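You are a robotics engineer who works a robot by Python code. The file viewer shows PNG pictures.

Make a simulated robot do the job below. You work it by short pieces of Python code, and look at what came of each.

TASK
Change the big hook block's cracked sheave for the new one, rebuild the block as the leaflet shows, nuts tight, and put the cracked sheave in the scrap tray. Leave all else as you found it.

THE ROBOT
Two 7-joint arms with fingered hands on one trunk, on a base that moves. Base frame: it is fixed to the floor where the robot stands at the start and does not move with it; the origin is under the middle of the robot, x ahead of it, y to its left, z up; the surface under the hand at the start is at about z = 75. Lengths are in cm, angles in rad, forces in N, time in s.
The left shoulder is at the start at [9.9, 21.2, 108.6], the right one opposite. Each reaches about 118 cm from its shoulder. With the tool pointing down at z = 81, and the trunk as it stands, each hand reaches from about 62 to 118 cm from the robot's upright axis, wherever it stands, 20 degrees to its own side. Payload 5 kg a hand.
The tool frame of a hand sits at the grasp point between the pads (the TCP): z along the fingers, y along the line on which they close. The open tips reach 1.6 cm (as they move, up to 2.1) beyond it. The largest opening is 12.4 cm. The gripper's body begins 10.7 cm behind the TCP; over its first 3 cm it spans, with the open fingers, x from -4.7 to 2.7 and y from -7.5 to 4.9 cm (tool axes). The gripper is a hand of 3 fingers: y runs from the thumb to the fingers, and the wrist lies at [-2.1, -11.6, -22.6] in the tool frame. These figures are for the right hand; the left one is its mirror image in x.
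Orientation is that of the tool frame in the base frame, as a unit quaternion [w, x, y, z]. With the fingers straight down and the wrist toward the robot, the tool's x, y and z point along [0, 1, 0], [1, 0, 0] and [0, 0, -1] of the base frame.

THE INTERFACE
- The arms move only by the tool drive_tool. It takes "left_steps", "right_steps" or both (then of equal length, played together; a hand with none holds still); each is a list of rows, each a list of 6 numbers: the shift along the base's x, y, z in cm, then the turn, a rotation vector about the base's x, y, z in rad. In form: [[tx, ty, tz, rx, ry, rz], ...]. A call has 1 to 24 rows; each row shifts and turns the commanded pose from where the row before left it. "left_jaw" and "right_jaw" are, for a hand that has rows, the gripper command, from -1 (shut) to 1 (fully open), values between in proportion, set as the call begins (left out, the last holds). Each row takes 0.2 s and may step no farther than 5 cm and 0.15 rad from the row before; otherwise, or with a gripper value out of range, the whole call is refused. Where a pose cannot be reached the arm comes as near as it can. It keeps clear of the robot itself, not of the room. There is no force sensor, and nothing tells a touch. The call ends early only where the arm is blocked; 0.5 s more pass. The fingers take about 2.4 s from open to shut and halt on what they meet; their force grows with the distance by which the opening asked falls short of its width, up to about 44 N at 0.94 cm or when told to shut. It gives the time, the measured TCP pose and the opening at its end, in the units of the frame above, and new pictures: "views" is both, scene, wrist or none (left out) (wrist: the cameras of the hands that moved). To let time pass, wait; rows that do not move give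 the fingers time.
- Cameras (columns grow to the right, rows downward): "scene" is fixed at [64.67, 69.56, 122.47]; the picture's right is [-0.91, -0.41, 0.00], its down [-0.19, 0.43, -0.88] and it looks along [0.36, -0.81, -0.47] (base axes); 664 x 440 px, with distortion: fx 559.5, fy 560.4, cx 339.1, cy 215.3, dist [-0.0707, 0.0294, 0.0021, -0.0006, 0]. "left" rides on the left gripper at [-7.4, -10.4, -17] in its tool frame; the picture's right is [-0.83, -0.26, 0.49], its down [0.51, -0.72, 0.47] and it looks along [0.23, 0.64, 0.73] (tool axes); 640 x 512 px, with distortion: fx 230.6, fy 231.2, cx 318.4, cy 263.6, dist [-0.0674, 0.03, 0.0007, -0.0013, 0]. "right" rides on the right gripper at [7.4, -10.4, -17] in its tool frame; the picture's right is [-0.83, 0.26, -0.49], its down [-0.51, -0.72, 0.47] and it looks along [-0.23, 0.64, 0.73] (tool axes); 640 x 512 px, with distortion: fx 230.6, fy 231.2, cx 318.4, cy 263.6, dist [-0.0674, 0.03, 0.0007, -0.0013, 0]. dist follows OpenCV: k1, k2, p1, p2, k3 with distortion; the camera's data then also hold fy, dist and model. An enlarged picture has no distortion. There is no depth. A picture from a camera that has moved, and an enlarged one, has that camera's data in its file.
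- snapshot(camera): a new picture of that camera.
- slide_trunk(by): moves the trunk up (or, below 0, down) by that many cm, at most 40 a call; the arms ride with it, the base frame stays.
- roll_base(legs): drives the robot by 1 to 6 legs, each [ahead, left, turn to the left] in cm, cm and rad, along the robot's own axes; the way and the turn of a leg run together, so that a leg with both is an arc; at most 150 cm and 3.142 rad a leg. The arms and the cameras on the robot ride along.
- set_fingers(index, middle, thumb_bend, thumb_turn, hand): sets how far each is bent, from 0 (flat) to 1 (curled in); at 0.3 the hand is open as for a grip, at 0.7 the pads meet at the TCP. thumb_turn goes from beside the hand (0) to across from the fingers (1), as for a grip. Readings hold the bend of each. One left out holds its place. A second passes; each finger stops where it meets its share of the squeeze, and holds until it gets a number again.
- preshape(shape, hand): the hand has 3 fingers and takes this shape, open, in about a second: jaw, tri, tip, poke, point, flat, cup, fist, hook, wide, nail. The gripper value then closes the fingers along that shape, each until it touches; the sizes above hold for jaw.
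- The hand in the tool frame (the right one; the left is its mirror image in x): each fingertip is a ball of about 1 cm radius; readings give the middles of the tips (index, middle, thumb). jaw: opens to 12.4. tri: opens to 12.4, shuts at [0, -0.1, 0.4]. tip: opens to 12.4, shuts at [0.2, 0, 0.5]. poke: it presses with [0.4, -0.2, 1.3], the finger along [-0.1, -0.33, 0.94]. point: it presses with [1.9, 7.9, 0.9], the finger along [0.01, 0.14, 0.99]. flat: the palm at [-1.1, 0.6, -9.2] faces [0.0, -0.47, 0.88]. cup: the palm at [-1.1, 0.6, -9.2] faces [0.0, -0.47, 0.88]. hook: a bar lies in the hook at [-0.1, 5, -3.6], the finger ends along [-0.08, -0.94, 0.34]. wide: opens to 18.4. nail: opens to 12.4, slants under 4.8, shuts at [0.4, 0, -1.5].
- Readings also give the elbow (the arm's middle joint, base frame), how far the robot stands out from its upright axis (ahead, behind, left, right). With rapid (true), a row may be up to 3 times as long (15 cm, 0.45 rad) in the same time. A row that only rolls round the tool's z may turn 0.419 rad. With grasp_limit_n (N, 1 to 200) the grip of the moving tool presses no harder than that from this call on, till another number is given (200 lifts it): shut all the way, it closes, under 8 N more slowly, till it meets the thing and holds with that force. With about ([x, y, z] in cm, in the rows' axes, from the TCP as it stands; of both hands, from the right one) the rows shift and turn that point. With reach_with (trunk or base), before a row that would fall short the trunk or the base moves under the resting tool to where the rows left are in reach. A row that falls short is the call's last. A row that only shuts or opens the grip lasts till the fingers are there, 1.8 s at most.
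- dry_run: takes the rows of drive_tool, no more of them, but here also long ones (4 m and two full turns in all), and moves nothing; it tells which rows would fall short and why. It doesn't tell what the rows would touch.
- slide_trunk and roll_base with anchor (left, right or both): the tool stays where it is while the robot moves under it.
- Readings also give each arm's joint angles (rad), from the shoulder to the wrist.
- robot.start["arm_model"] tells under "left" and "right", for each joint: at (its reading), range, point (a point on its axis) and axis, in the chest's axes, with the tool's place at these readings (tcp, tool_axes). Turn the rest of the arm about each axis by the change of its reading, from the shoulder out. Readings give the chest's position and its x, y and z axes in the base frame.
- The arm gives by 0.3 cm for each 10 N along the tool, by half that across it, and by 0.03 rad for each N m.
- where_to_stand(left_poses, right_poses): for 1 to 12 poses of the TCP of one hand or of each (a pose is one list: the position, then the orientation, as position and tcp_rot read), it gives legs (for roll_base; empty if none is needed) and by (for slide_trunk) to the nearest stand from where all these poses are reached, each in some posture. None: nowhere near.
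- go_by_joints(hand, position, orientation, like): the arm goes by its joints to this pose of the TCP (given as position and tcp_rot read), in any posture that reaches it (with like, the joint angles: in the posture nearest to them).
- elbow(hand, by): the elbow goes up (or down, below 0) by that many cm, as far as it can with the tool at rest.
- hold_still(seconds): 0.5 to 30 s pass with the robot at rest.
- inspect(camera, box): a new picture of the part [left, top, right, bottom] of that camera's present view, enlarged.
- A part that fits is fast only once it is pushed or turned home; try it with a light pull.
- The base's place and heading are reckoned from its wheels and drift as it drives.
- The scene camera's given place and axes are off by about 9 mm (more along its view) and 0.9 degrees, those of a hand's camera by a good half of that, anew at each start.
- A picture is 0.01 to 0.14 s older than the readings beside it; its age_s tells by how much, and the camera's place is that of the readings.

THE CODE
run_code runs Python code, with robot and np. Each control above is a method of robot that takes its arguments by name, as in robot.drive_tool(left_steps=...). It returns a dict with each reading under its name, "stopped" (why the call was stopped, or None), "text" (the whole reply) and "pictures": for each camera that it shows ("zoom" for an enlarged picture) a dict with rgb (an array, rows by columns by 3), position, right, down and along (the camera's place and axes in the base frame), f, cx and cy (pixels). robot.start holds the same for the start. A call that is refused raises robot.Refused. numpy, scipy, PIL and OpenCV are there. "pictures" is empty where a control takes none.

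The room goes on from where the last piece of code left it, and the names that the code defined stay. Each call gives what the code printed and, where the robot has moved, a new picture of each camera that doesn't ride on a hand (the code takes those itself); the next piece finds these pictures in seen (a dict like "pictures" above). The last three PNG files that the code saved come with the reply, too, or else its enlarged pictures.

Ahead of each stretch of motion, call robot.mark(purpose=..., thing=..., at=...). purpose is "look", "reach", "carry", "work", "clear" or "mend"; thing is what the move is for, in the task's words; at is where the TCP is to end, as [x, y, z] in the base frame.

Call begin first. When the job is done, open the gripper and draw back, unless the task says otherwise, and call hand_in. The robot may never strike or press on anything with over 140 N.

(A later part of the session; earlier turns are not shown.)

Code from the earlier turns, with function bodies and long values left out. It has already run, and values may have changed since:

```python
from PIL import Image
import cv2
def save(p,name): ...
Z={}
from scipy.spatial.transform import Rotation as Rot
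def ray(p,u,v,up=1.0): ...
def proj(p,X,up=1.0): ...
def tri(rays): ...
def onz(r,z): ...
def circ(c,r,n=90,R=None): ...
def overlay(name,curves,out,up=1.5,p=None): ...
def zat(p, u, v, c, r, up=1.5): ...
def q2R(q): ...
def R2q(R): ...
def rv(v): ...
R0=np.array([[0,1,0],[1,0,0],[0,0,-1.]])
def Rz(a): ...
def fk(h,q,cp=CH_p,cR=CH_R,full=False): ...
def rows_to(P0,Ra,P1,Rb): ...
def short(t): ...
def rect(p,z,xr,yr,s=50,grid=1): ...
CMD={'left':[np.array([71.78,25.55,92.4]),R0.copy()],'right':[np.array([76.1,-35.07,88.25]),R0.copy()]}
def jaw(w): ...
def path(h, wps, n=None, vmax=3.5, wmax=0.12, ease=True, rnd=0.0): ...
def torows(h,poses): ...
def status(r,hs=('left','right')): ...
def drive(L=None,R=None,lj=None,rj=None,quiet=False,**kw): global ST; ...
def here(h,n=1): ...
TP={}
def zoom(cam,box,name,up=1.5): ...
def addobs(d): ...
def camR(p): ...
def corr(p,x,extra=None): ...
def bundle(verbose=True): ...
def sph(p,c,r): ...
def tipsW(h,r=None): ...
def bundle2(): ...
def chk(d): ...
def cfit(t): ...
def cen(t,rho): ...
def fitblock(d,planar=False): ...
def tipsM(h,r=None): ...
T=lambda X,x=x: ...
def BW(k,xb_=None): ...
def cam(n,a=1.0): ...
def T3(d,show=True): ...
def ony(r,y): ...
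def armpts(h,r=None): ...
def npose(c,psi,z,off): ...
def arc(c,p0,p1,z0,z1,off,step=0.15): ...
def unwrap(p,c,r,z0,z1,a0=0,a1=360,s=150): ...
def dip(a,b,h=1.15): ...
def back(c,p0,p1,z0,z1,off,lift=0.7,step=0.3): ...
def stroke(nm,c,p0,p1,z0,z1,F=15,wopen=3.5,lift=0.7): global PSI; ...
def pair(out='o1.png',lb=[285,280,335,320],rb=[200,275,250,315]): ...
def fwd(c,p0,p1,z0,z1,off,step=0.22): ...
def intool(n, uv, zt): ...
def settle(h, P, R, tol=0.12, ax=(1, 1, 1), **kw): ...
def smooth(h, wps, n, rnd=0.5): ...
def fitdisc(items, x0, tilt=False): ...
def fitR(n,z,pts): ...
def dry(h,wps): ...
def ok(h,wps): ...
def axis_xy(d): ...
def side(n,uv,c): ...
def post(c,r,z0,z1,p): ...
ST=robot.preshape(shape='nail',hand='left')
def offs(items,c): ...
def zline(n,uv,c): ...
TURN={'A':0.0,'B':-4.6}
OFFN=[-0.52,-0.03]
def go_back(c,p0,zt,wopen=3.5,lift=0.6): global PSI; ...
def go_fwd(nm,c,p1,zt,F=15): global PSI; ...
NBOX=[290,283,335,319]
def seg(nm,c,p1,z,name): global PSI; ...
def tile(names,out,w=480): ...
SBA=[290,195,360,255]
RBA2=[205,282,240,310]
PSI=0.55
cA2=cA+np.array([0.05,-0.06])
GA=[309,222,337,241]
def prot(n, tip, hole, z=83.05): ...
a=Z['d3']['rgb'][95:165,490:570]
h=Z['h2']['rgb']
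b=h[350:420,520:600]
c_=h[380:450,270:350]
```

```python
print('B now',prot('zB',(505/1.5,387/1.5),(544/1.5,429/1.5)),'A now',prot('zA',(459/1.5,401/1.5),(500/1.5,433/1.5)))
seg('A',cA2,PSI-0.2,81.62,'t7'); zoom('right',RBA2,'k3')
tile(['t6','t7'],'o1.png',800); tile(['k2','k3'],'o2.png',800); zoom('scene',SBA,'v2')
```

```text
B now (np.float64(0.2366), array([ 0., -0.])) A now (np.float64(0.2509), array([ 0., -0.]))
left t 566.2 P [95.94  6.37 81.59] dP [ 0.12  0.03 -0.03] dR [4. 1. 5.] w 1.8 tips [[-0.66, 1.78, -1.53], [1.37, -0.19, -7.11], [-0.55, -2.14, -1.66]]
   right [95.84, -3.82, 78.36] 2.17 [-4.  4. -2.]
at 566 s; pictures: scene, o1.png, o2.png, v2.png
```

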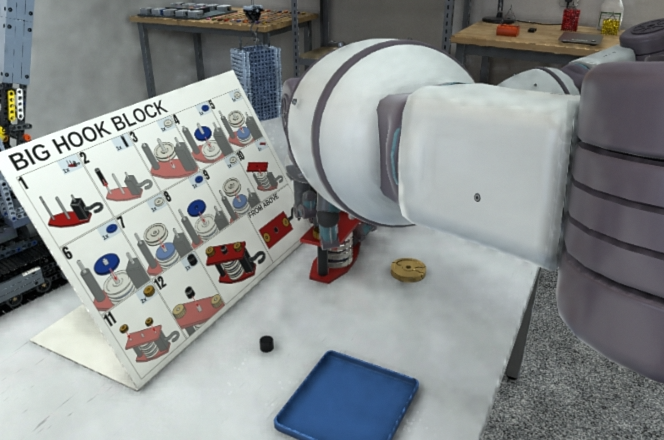

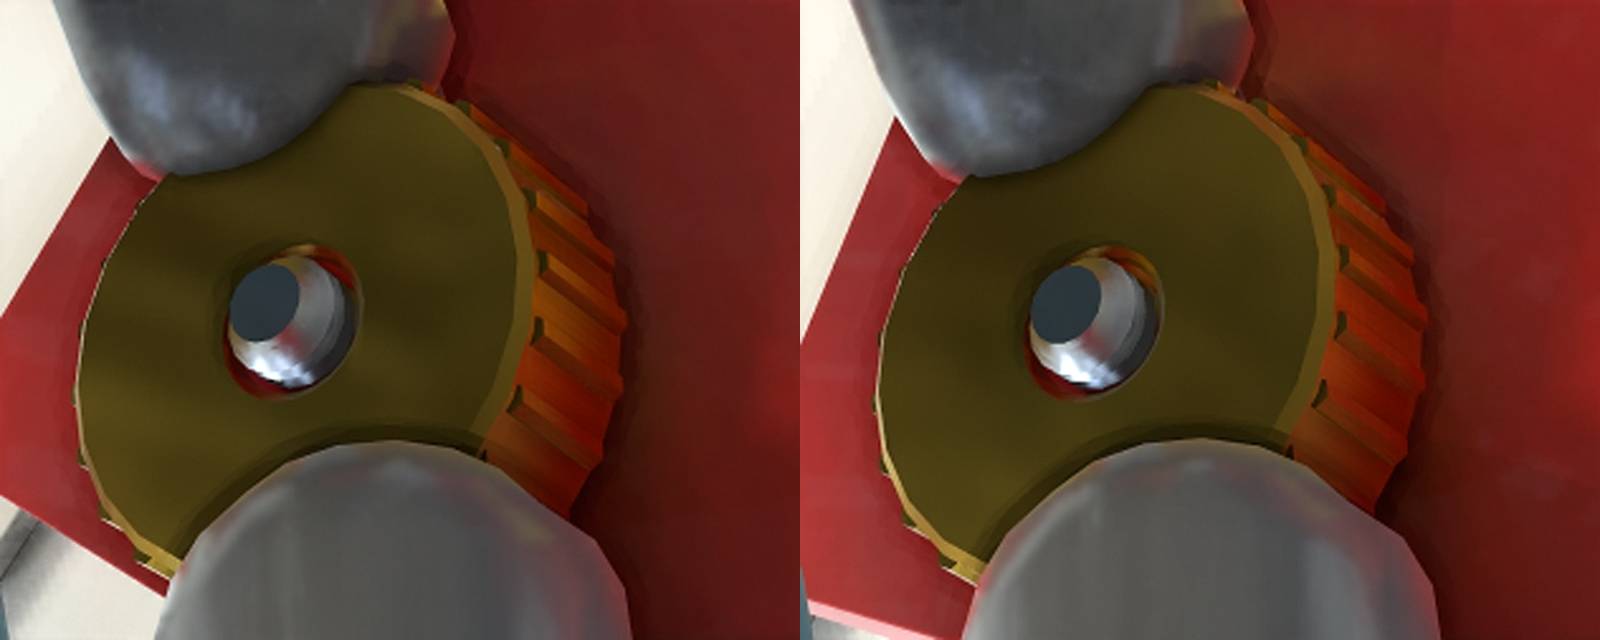

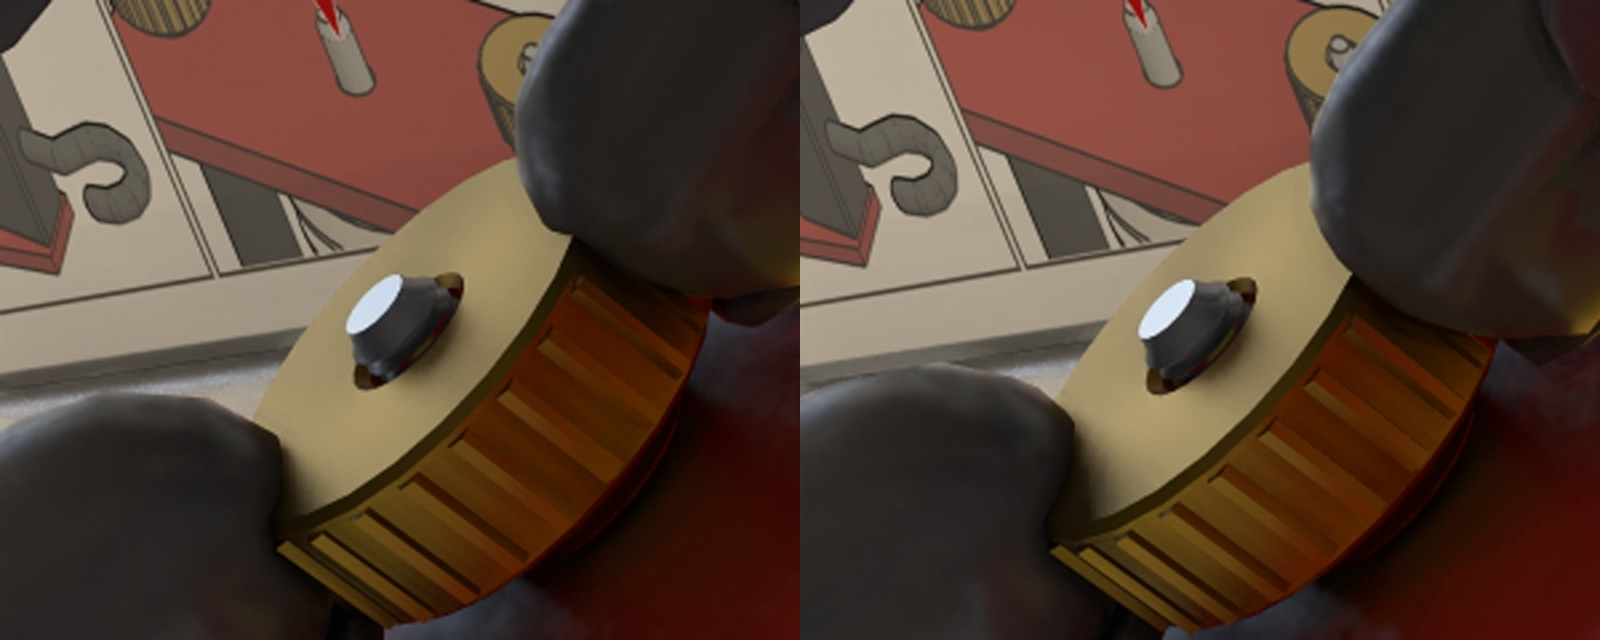

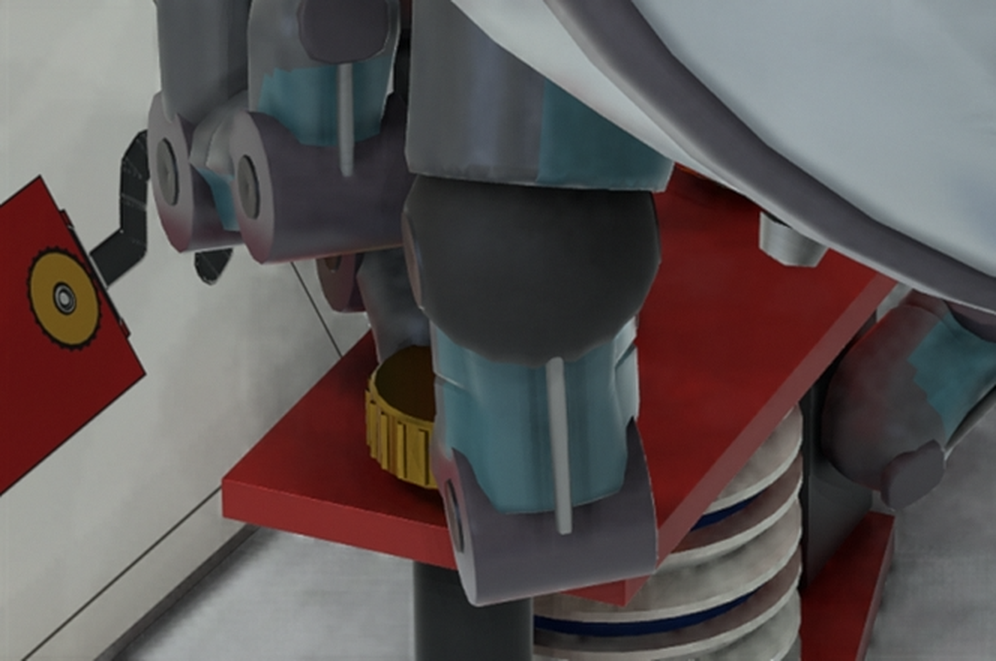

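```python
drive(here('left')+back(cA2,PSI,0.6,81.62,81.62,OFFN,0.2),lj=3.3,rapid=True); PSI=0.6
drive(here('left'),lj=0,grasp_limit_n=35); zoom('left',NBOX,'t0'); zoom('scene',GA,'u0')
seg('A',cA2,PSI-0.393,81.62,'t1'); zoom('scene',GA,'u1')
seg('A',cA2,PSI-0.2,81.62,'t2'); zoom('scene',GA,'u2')
tile(['t0','t1','t2'],'o1.png',640)
Image.fromarray(np.vstack([Z['u%d'%k]['rgb'] for k in range(3)])).save('o2.png')
```

```text
left t 569.6 P [95.26  6.42 81.53] dP [ 0.12 -0.05 -0.09] dR [-4.  0. -1.] w 3.25 tips [[-0.41, 2.64, -1.36], [1.32, -0.34, -5.73], [-0.32, -2.66, -1.6]]
left t 570.9 P [95.3   6.42 81.35] dP [ 0.16 -0.05 -0.27] dR [-4.  0. -1.] w 1.86 tips [[-0.9, 1.58, -1.63], [1.24, -0.36, -6.38], [-0.29, -2.01, -1.81]]
left t 572.0 P [95.38  6.03 81.73] dP [ 0.05 -0.51  0.11] dR [ 4.  2. -2.] w 0.06 tips [[-0.77, 0.51, -1.66], [1.28, -0.23, -7.18], [-0.8, -0.93, -1.93]]
   right [95.62, -3.08, 78.43] 2.15 [-4.  2.  7.]
left t 572.9 P [95.38  5.95 81.99] dP [-0.06 -0.59  0.37] dR [ 3.  0. -4.] w 0.0 tips [[-0.7, 0.43, -1.56], [1.28, -0.23, -7.18], [-0.68, -0.78, -1.74]]
   right [95.67, -3.05, 78.43] 2.16 [-4.  2.  7.]
at 573 s; pictures: scene, u2.png, o1.png, o2.png
```

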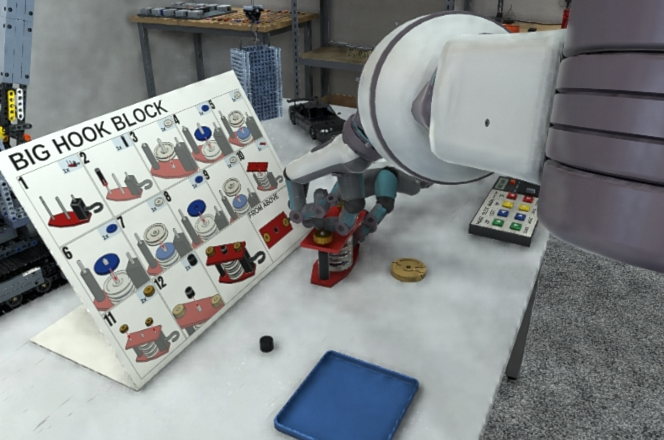

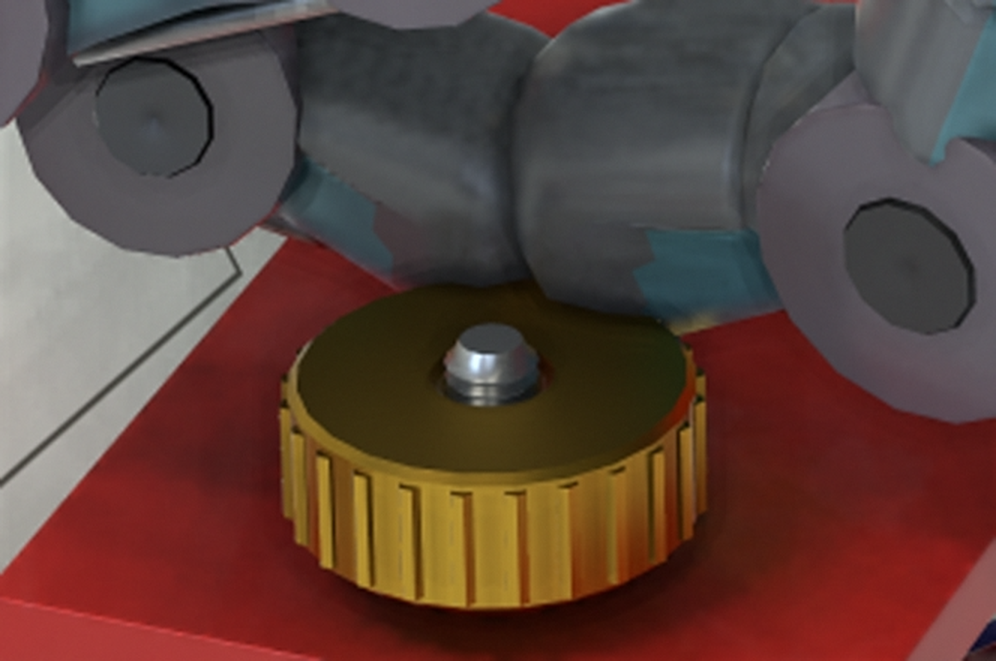

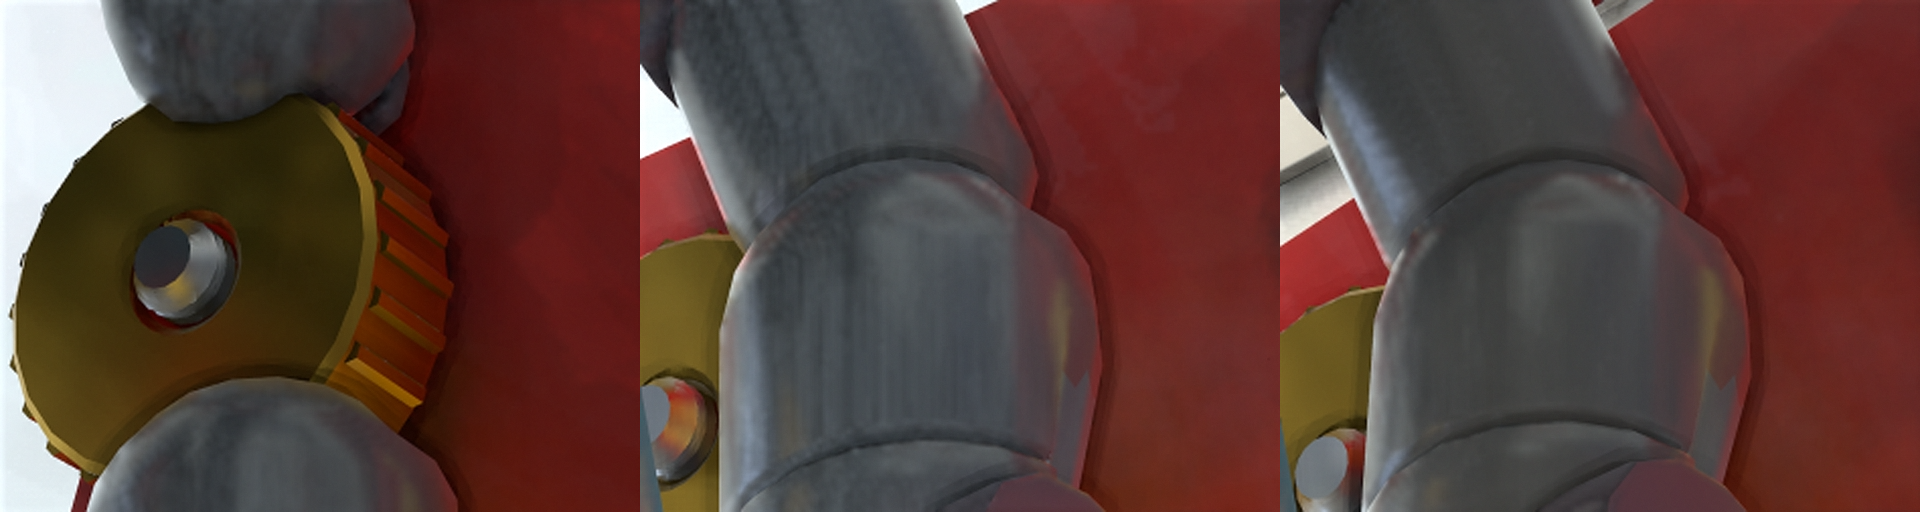

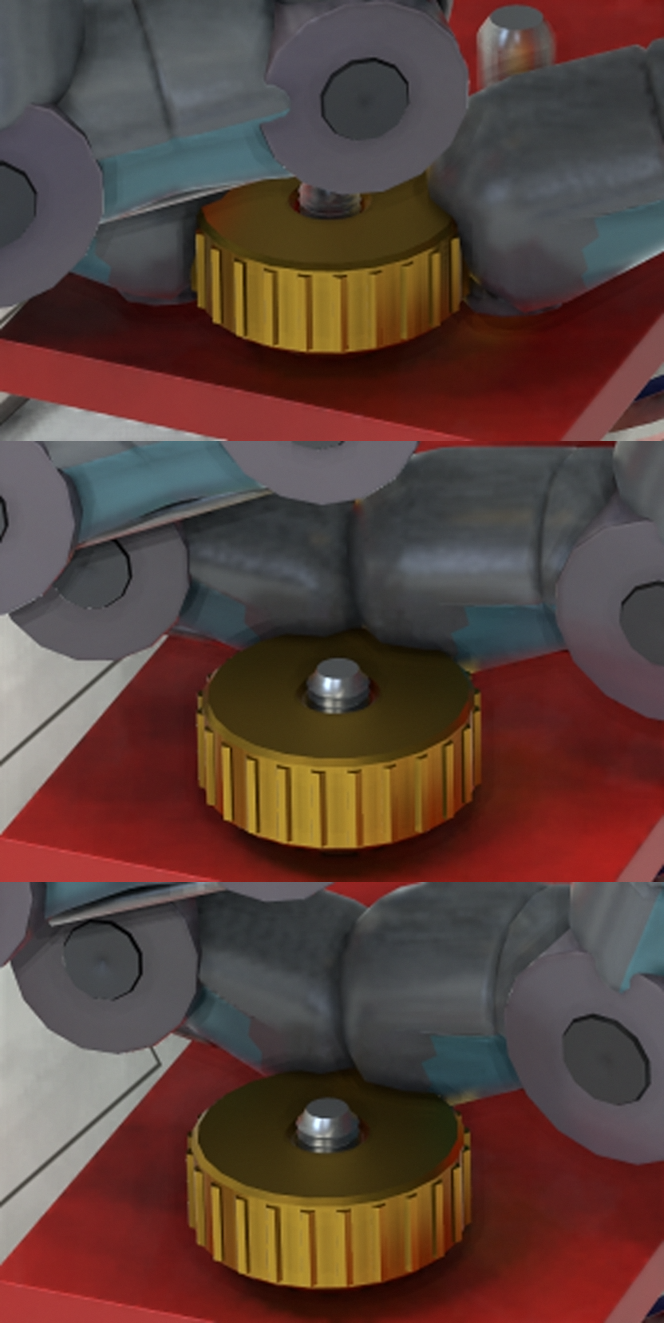

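```python
robot.mark(purpose='mend',thing='second nut',at=list(CMD['left'][0]))
drive(here('left'),lj=3.7)
status(ST,['right'])
zoom('left',[280,270,355,330],'hL'); zoom('scene',[290,185,400,295],'hS'); zoom('right',[170,235,350,400],'hR')
```

```text
left t 574.3 P [95.59  6.68 81.56] dP [ 0.15  0.14 -0.06] dR [1. 4. 1.] w 3.9 tips [[-0.33, 2.83, -1.44], [1.33, -0.34, -5.67], [-0.19, -2.98, -1.6]]
right t 574.3 P [95.8  -3.76 78.36] dP [-0.06  0.15  0.21] dR [-5.  3. -2.] w 2.14 tips [[0.68, 1.98, 0.53], [-1.43, 2.1, 0.55], [0.03, -2.37, 0.29]]
at 574 s; pictures: scene, hL.png, hS.png, hR.png
```

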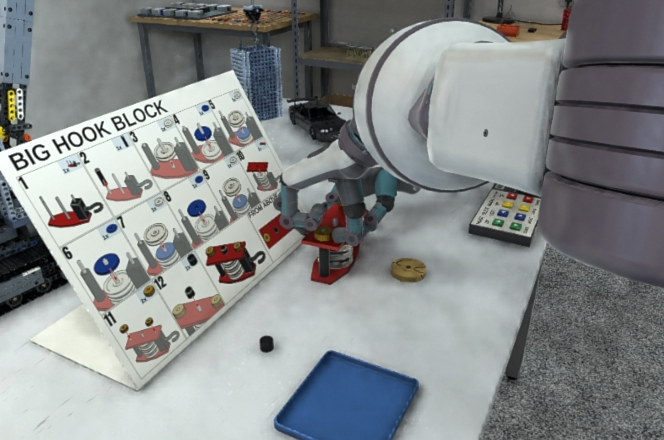

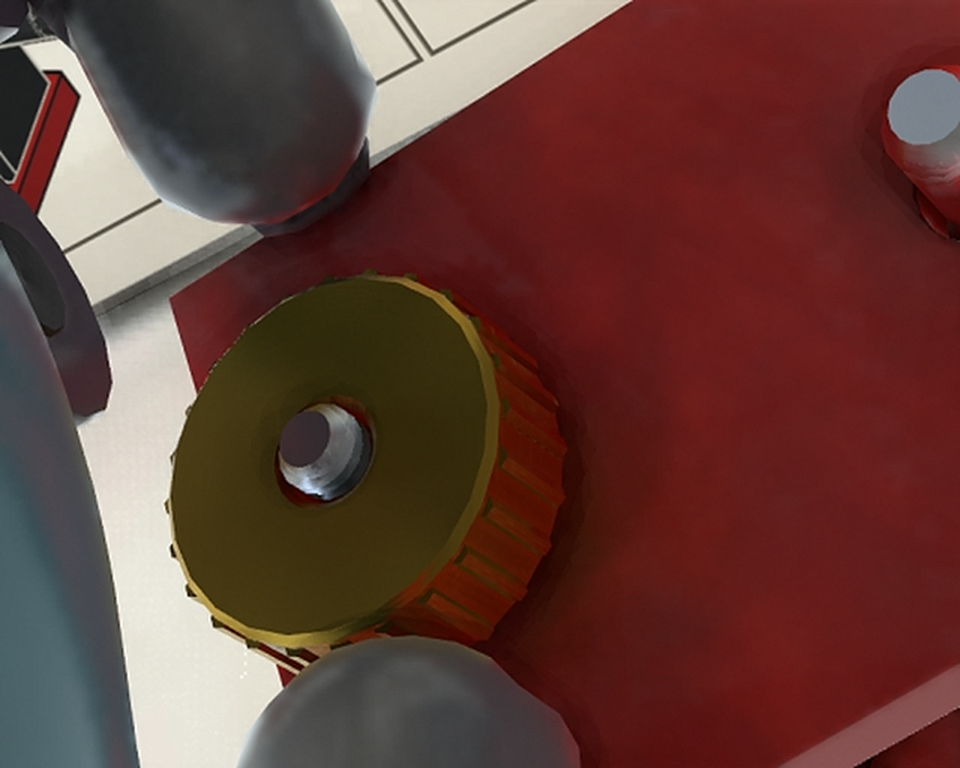

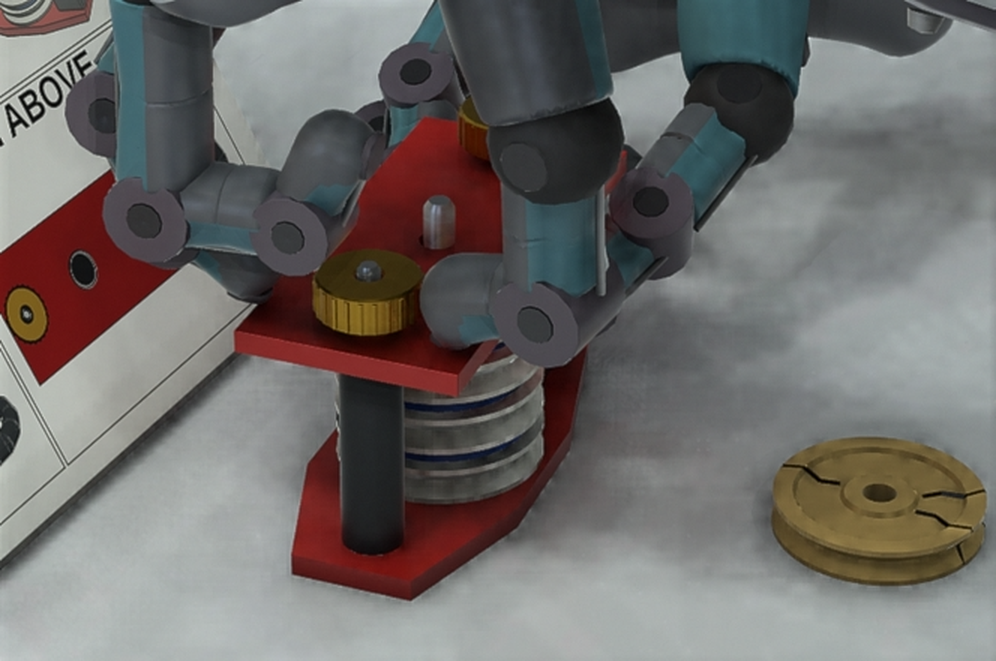

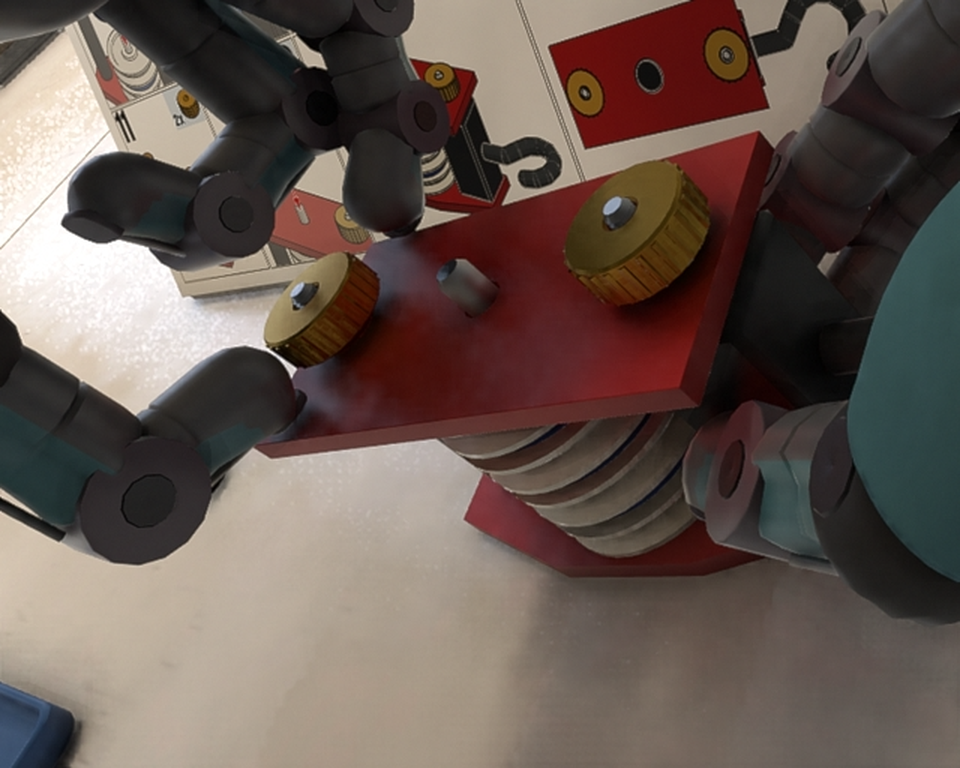

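```python
p=zoom('scene',[288,212,354,256],'v2'); print(p['f'])
uv=proj(cam('v2'),[95.55,6.2,83.1])[0].astype(int); b=p['rgb'][uv[1]-55:uv[1]+55,uv[0]-55:uv[0]+55]; a=Z['d1']['rgb'][60:170,150:260]
def prof(im,x0,x1): return im[:,x0:x1].astype(float).mean(1)
Image.fromarray(np.hstack([cv2.resize(q,None,fx=8,fy=8,interpolation=cv2.INTER_CUBIC) for q in (a,b)])).save('o2.png')
def raw2tool(u,v,zt):
    q=robot.snapshot(camera='left')['pictures']['left']; Z['tmp']=dict(q,cam='left'); pc=cam('tmp'); o,d=ray(pc,u,v)
    Rm=q2R(ST['left_tcp_rot']); Pm=np.array(q['position'])-Rm@np.array([-7.4,-10.4,-17]); o=Rm.T@(o-Pm); d=Rm.T@d; return o+d*(zt-o[2])/d[2]
for nm,u,v,zt in [('good',305.3,301.4,-1.55),('failed',303.2,302.0,-1.6),('B',308.3,300.2,-1.5),('now',305.4,305.2,-1.5)]: print(nm,raw2tool(u,v,zt))
print(intool('hL',(325,451),-1.5))
```

```text
5607.9
good [-0.43 -0.04 -1.55]
failed [-0.25 -0.02 -1.6 ]
B [-0.71 -0.05 -1.5 ]
now [-0.32 -0.35 -1.5 ]
[-0.45 -0.29 -1.5 ]
at 574 s; pictures: v2.png, o2.png
```

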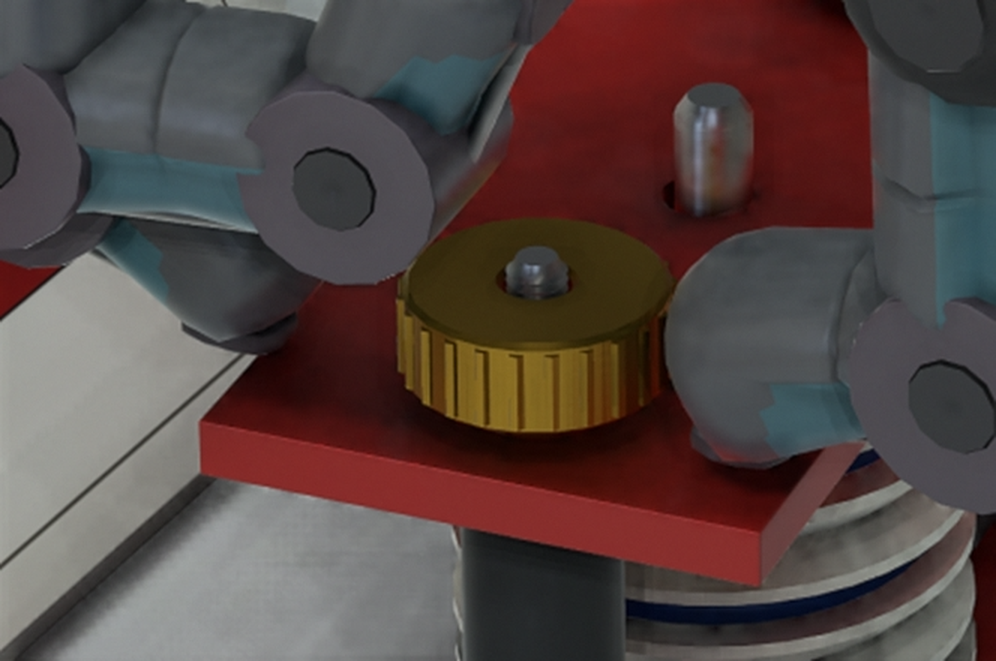

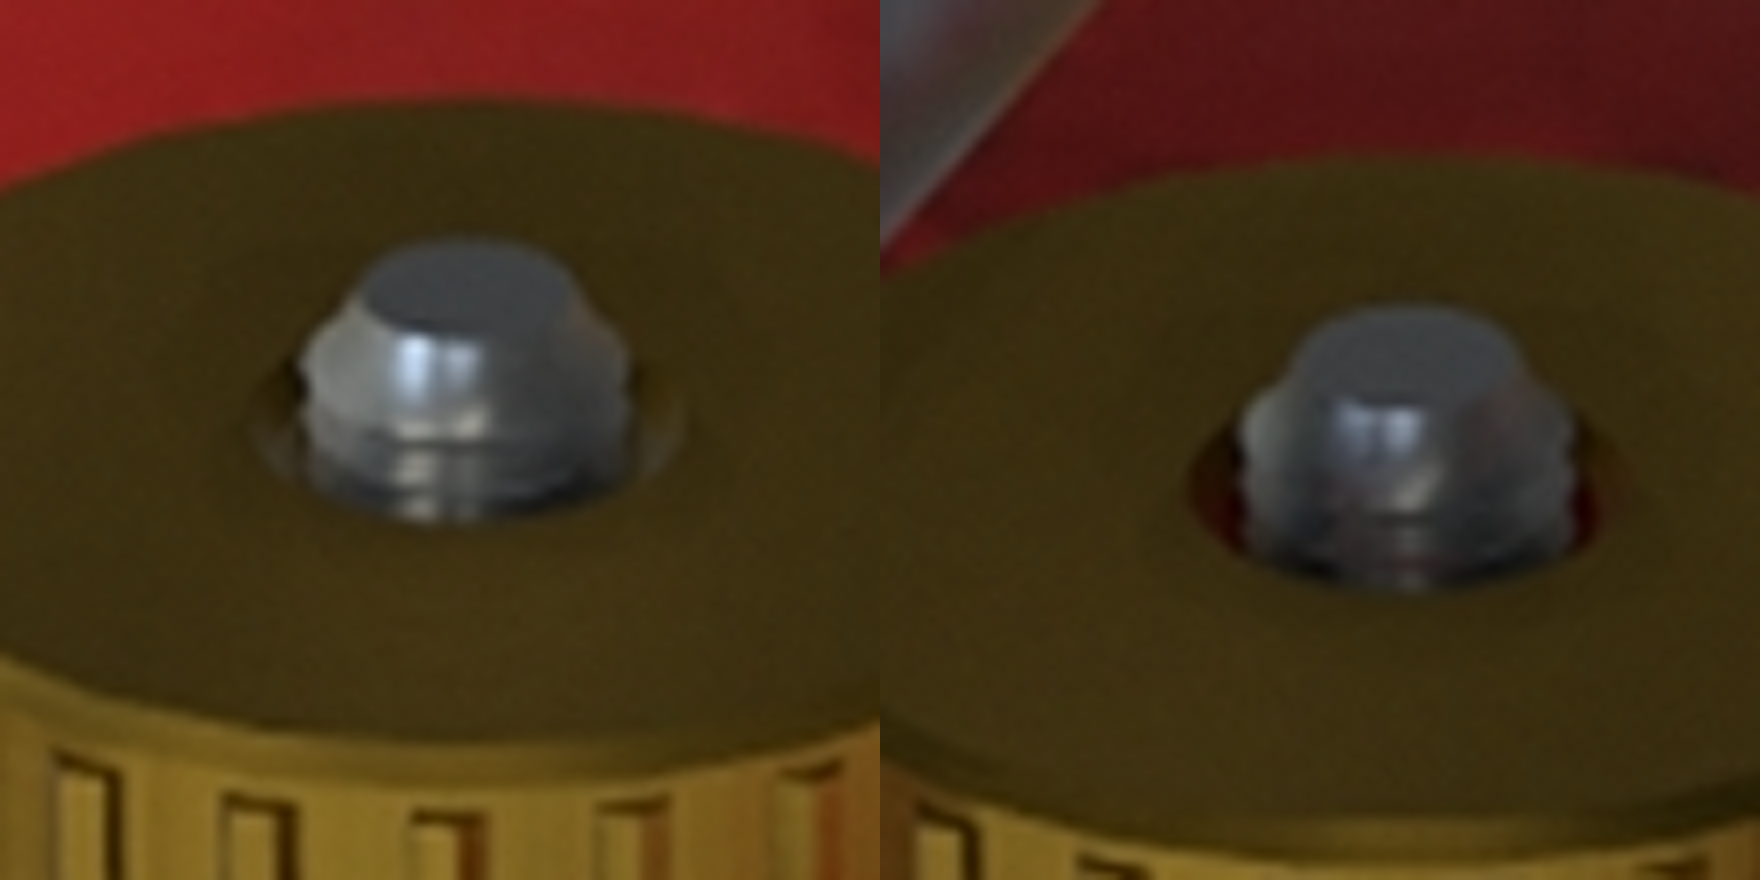

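```python
cA3=cA2+np.array([-0.25,0.23])
robot.mark(purpose='work',thing='second nut',at=[95.2,6.7,81.6])
drive([npose(cA2+(cA3-cA2)*0.5,0.15,81.62,OFFN),npose(cA3,0.29,81.62,OFFN)]); PSI=0.29
zoom('left',NBOX,'t0')
```

```text
left t 575.2 P [95.14  6.8  81.55] dP [ 0.1   0.04 -0.07] dR [-6.  5. -1.] w 3.9 tips [[-0.33, 2.83, -1.44], [1.33, -0.34, -5.67], [-0.19, -2.98, -1.6]]
at 575 s; pictures: scene, t0.png
```

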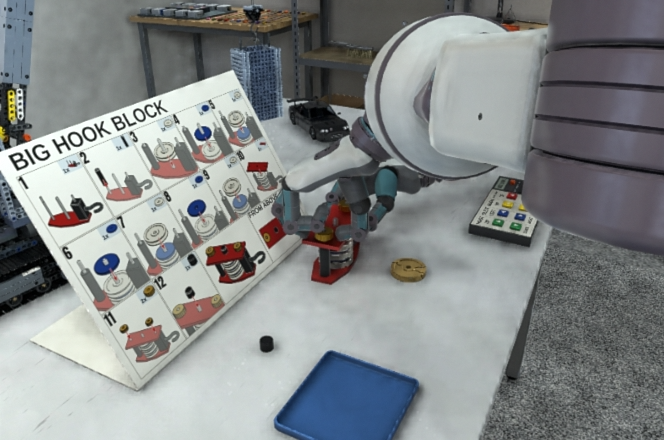

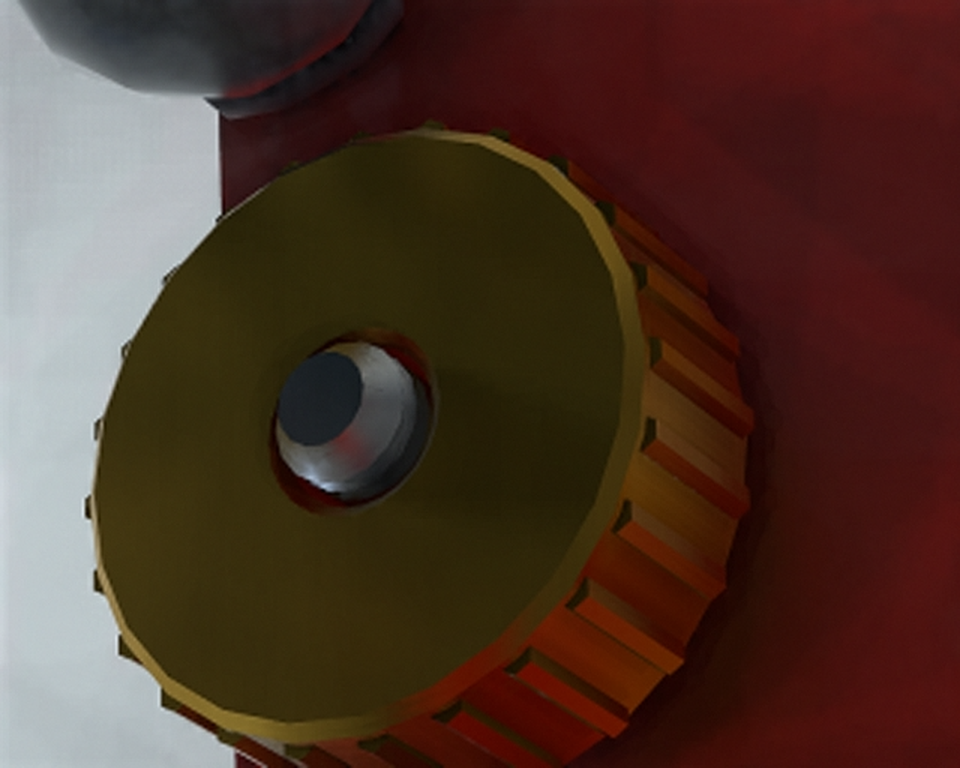

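```python
cA3=cA3+(CMD['left'][1]@np.array([0.1,-0.1,0]))[:2]
drive([npose(cA3,PSI,81.62,OFFN)]*6,lj=0,grasp_limit_n=15)
zoom('left',NBOX,'t0'); zoom('scene',GA,'u0')
```

```text
left t 576.9 P [95.26  6.87 81.41] dP [ 0.34  0.05 -0.21] dR [-6.  5. -3.] w 1.86 tips [[-0.52, 1.74, -1.52], [1.22, -0.43, -6.64], [-0.26, -2.2, -1.7]]
at 577 s; pictures: scene, t0.png, u0.png
```

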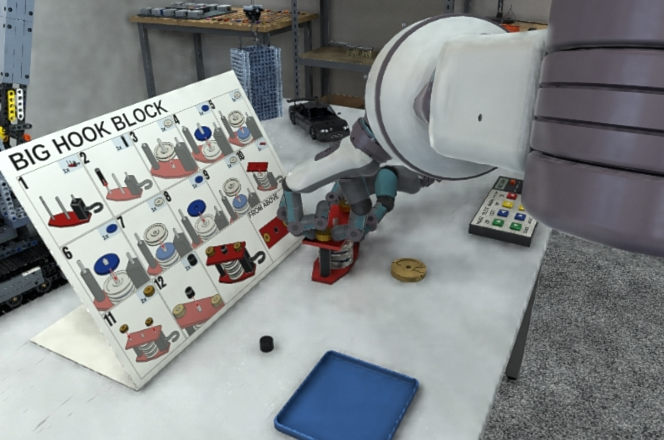

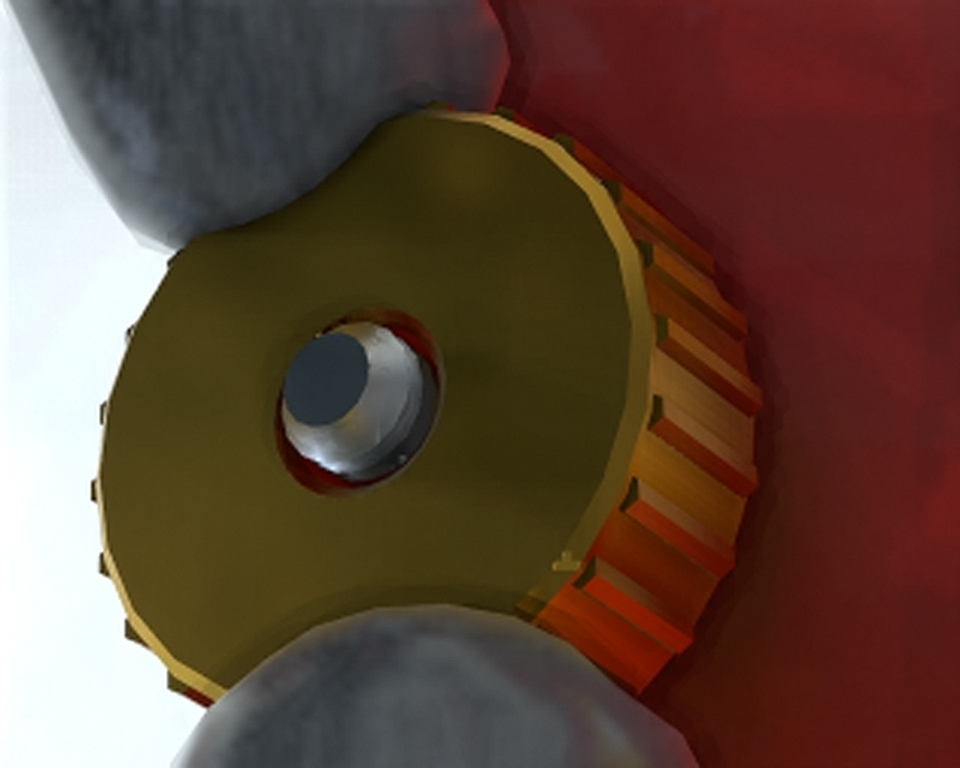

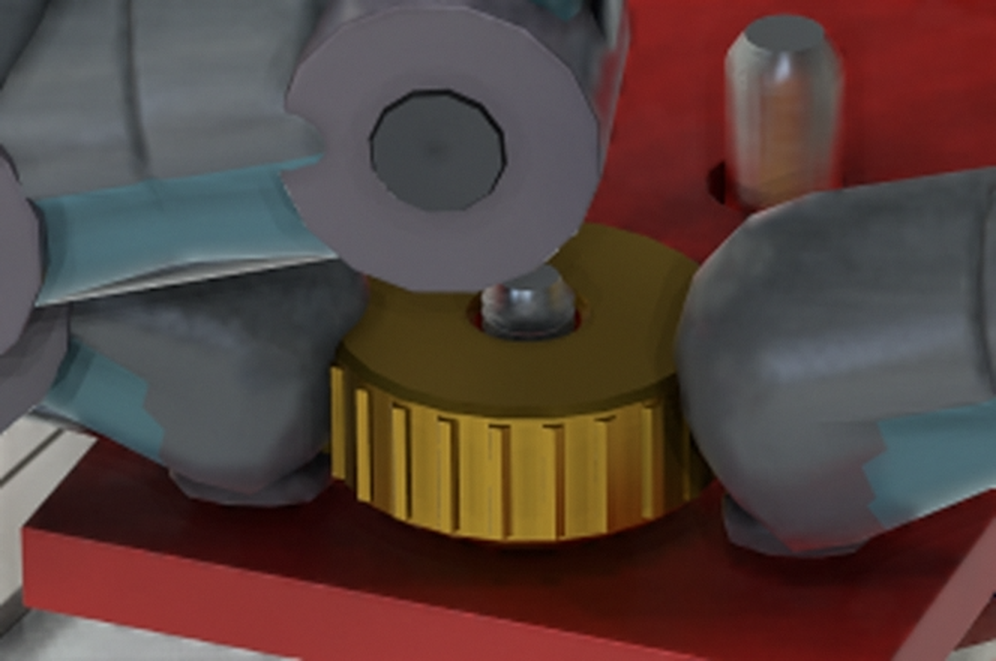

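```python
def seg2(c,dp,name,**kw):
    global PSI
    r=drive(arc(c,PSI,PSI-dp,CMD['left'][0][2],CMD['left'][0][2],OFFN,step=0.15),**kw); PSI-=dp; TURN['A']-=dp
    zoom('left',NBOX,'t'+name); zoom('scene',GA,'u'+name); zoom('right',RBA2,'k'+name)
    print('   right',r['right_position'])
    return r['left_grip_width']>1.6
if seg2(cA3,0.2,'1',lj=0,grasp_limit_n=33): seg2(cA3,0.2,'2')
tile(['t0','t1','t2'],'o1.png',640)
Image.fromarray(np.vstack([Z['u%d'%k]['rgb'] for k in range(3)])).save('o2.png')
```

```text
left t 577.8 P [95.23  7.25 81.66] dP [0.21 0.41 0.04] dR [1. 1. 5.] w 0.96 tips [[-0.81, 0.68, -1.95], [1.39, -0.31, -6.98], [-0.05, -1.21, -2.15]]
   right [95.84, -4.16, 78.42]
at 578 s; pictures: scene, k1.png, o1.png, o2.png
```

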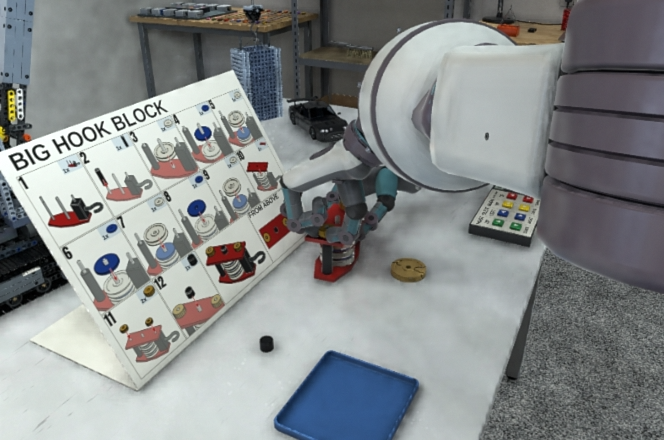

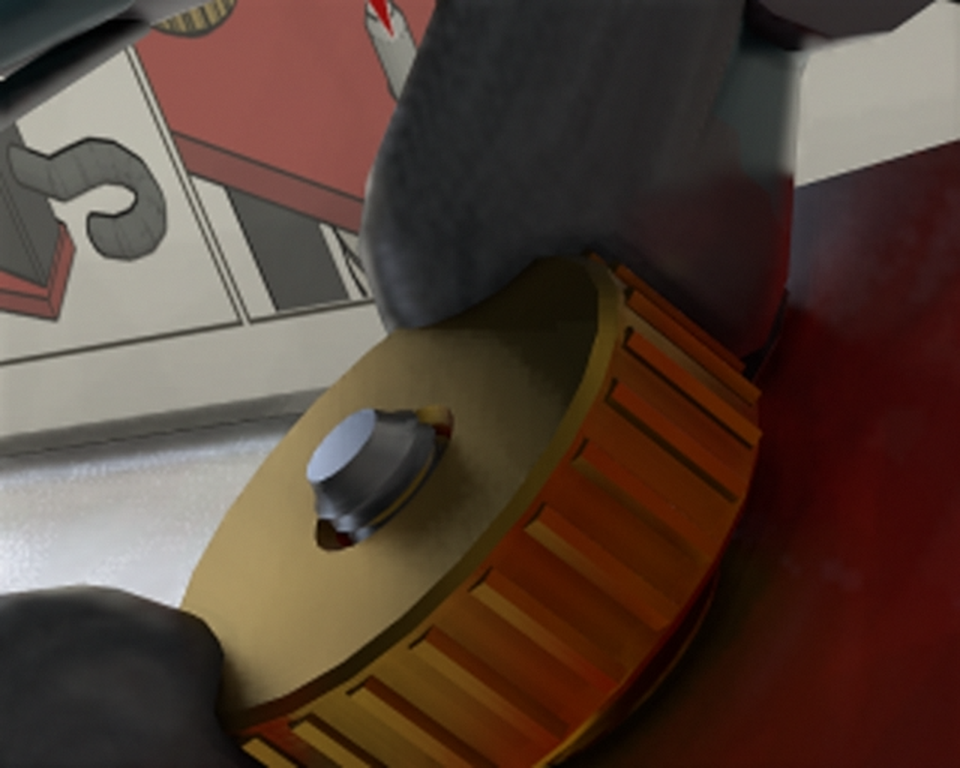

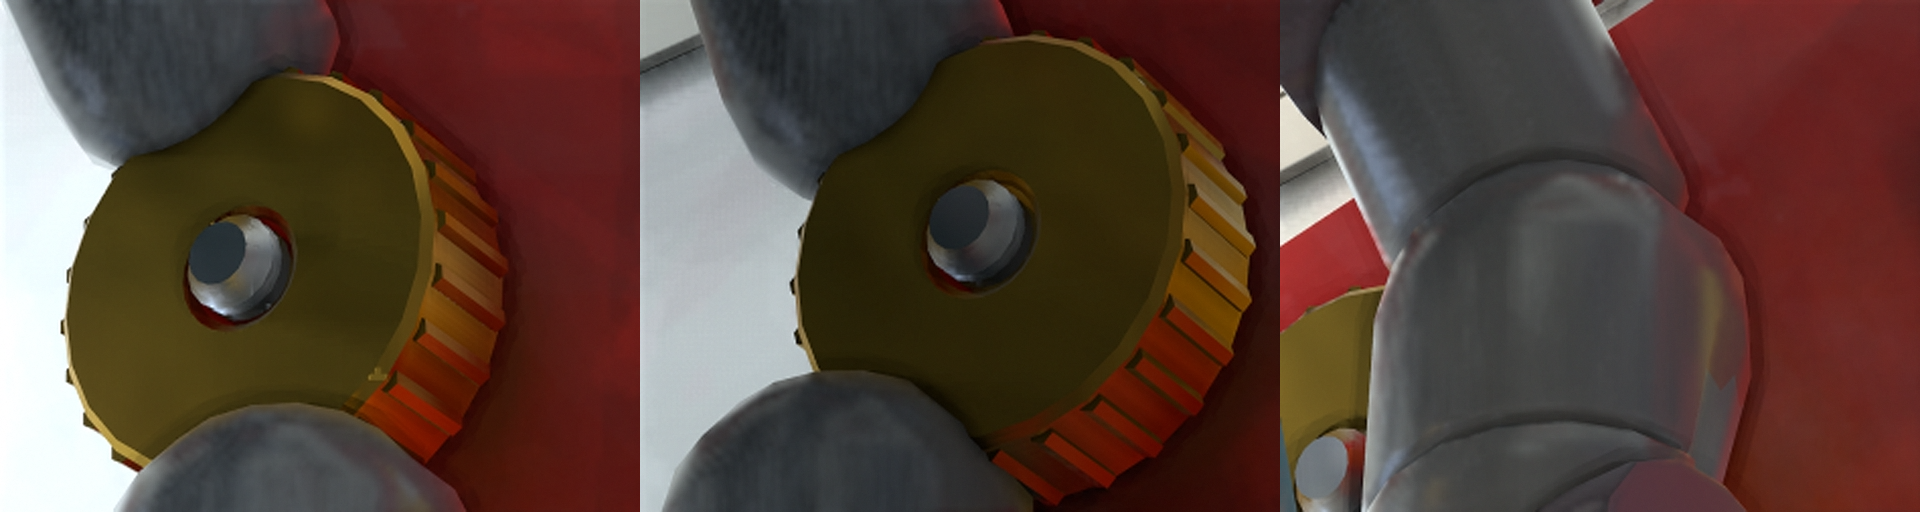

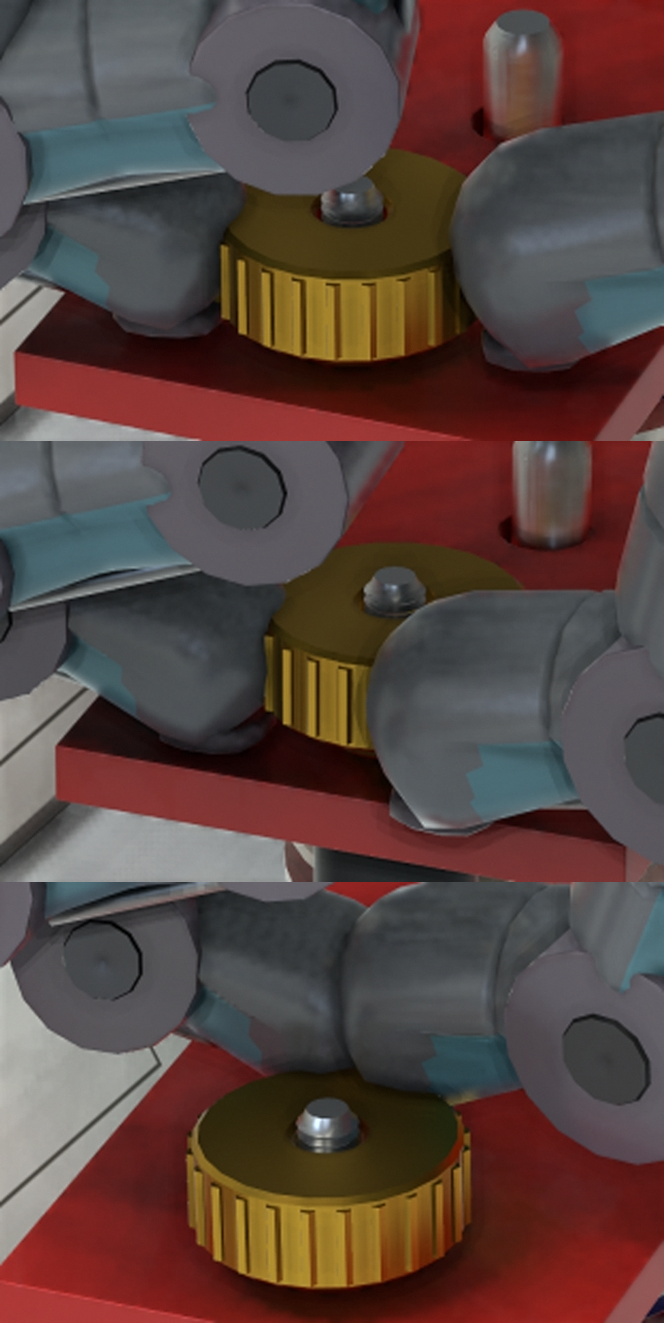

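```python
robot.mark(purpose='mend',thing='second nut',at=list(CMD['left'][0]))
drive(here('left'),lj=3.9)
status(ST,['right'])
zoom('left',NBOX,'t0'); zoom('scene',GA,'u3'); zoom('scene',[290,185,400,295],'hS')
```

```text
left t 579.1 P [95.12  6.86 81.55] dP [ 0.1   0.02 -0.07] dR [3. 3. 2.] w 4.11 tips [[-0.47, 3.01, -1.47], [1.35, -0.52, -5.69], [-0.28, -3.06, -1.68]]
right t 579.1 P [95.87 -3.87 78.29] dP [0.01 0.04 0.14] dR [-7.  3. -0.] w 2.22 tips [[0.68, 1.99, 0.53], [-1.5, 2.16, 0.59], [-0.09, -2.42, 0.33]]
at 579 s; pictures: scene, t0.png, u3.png, hS.png
```

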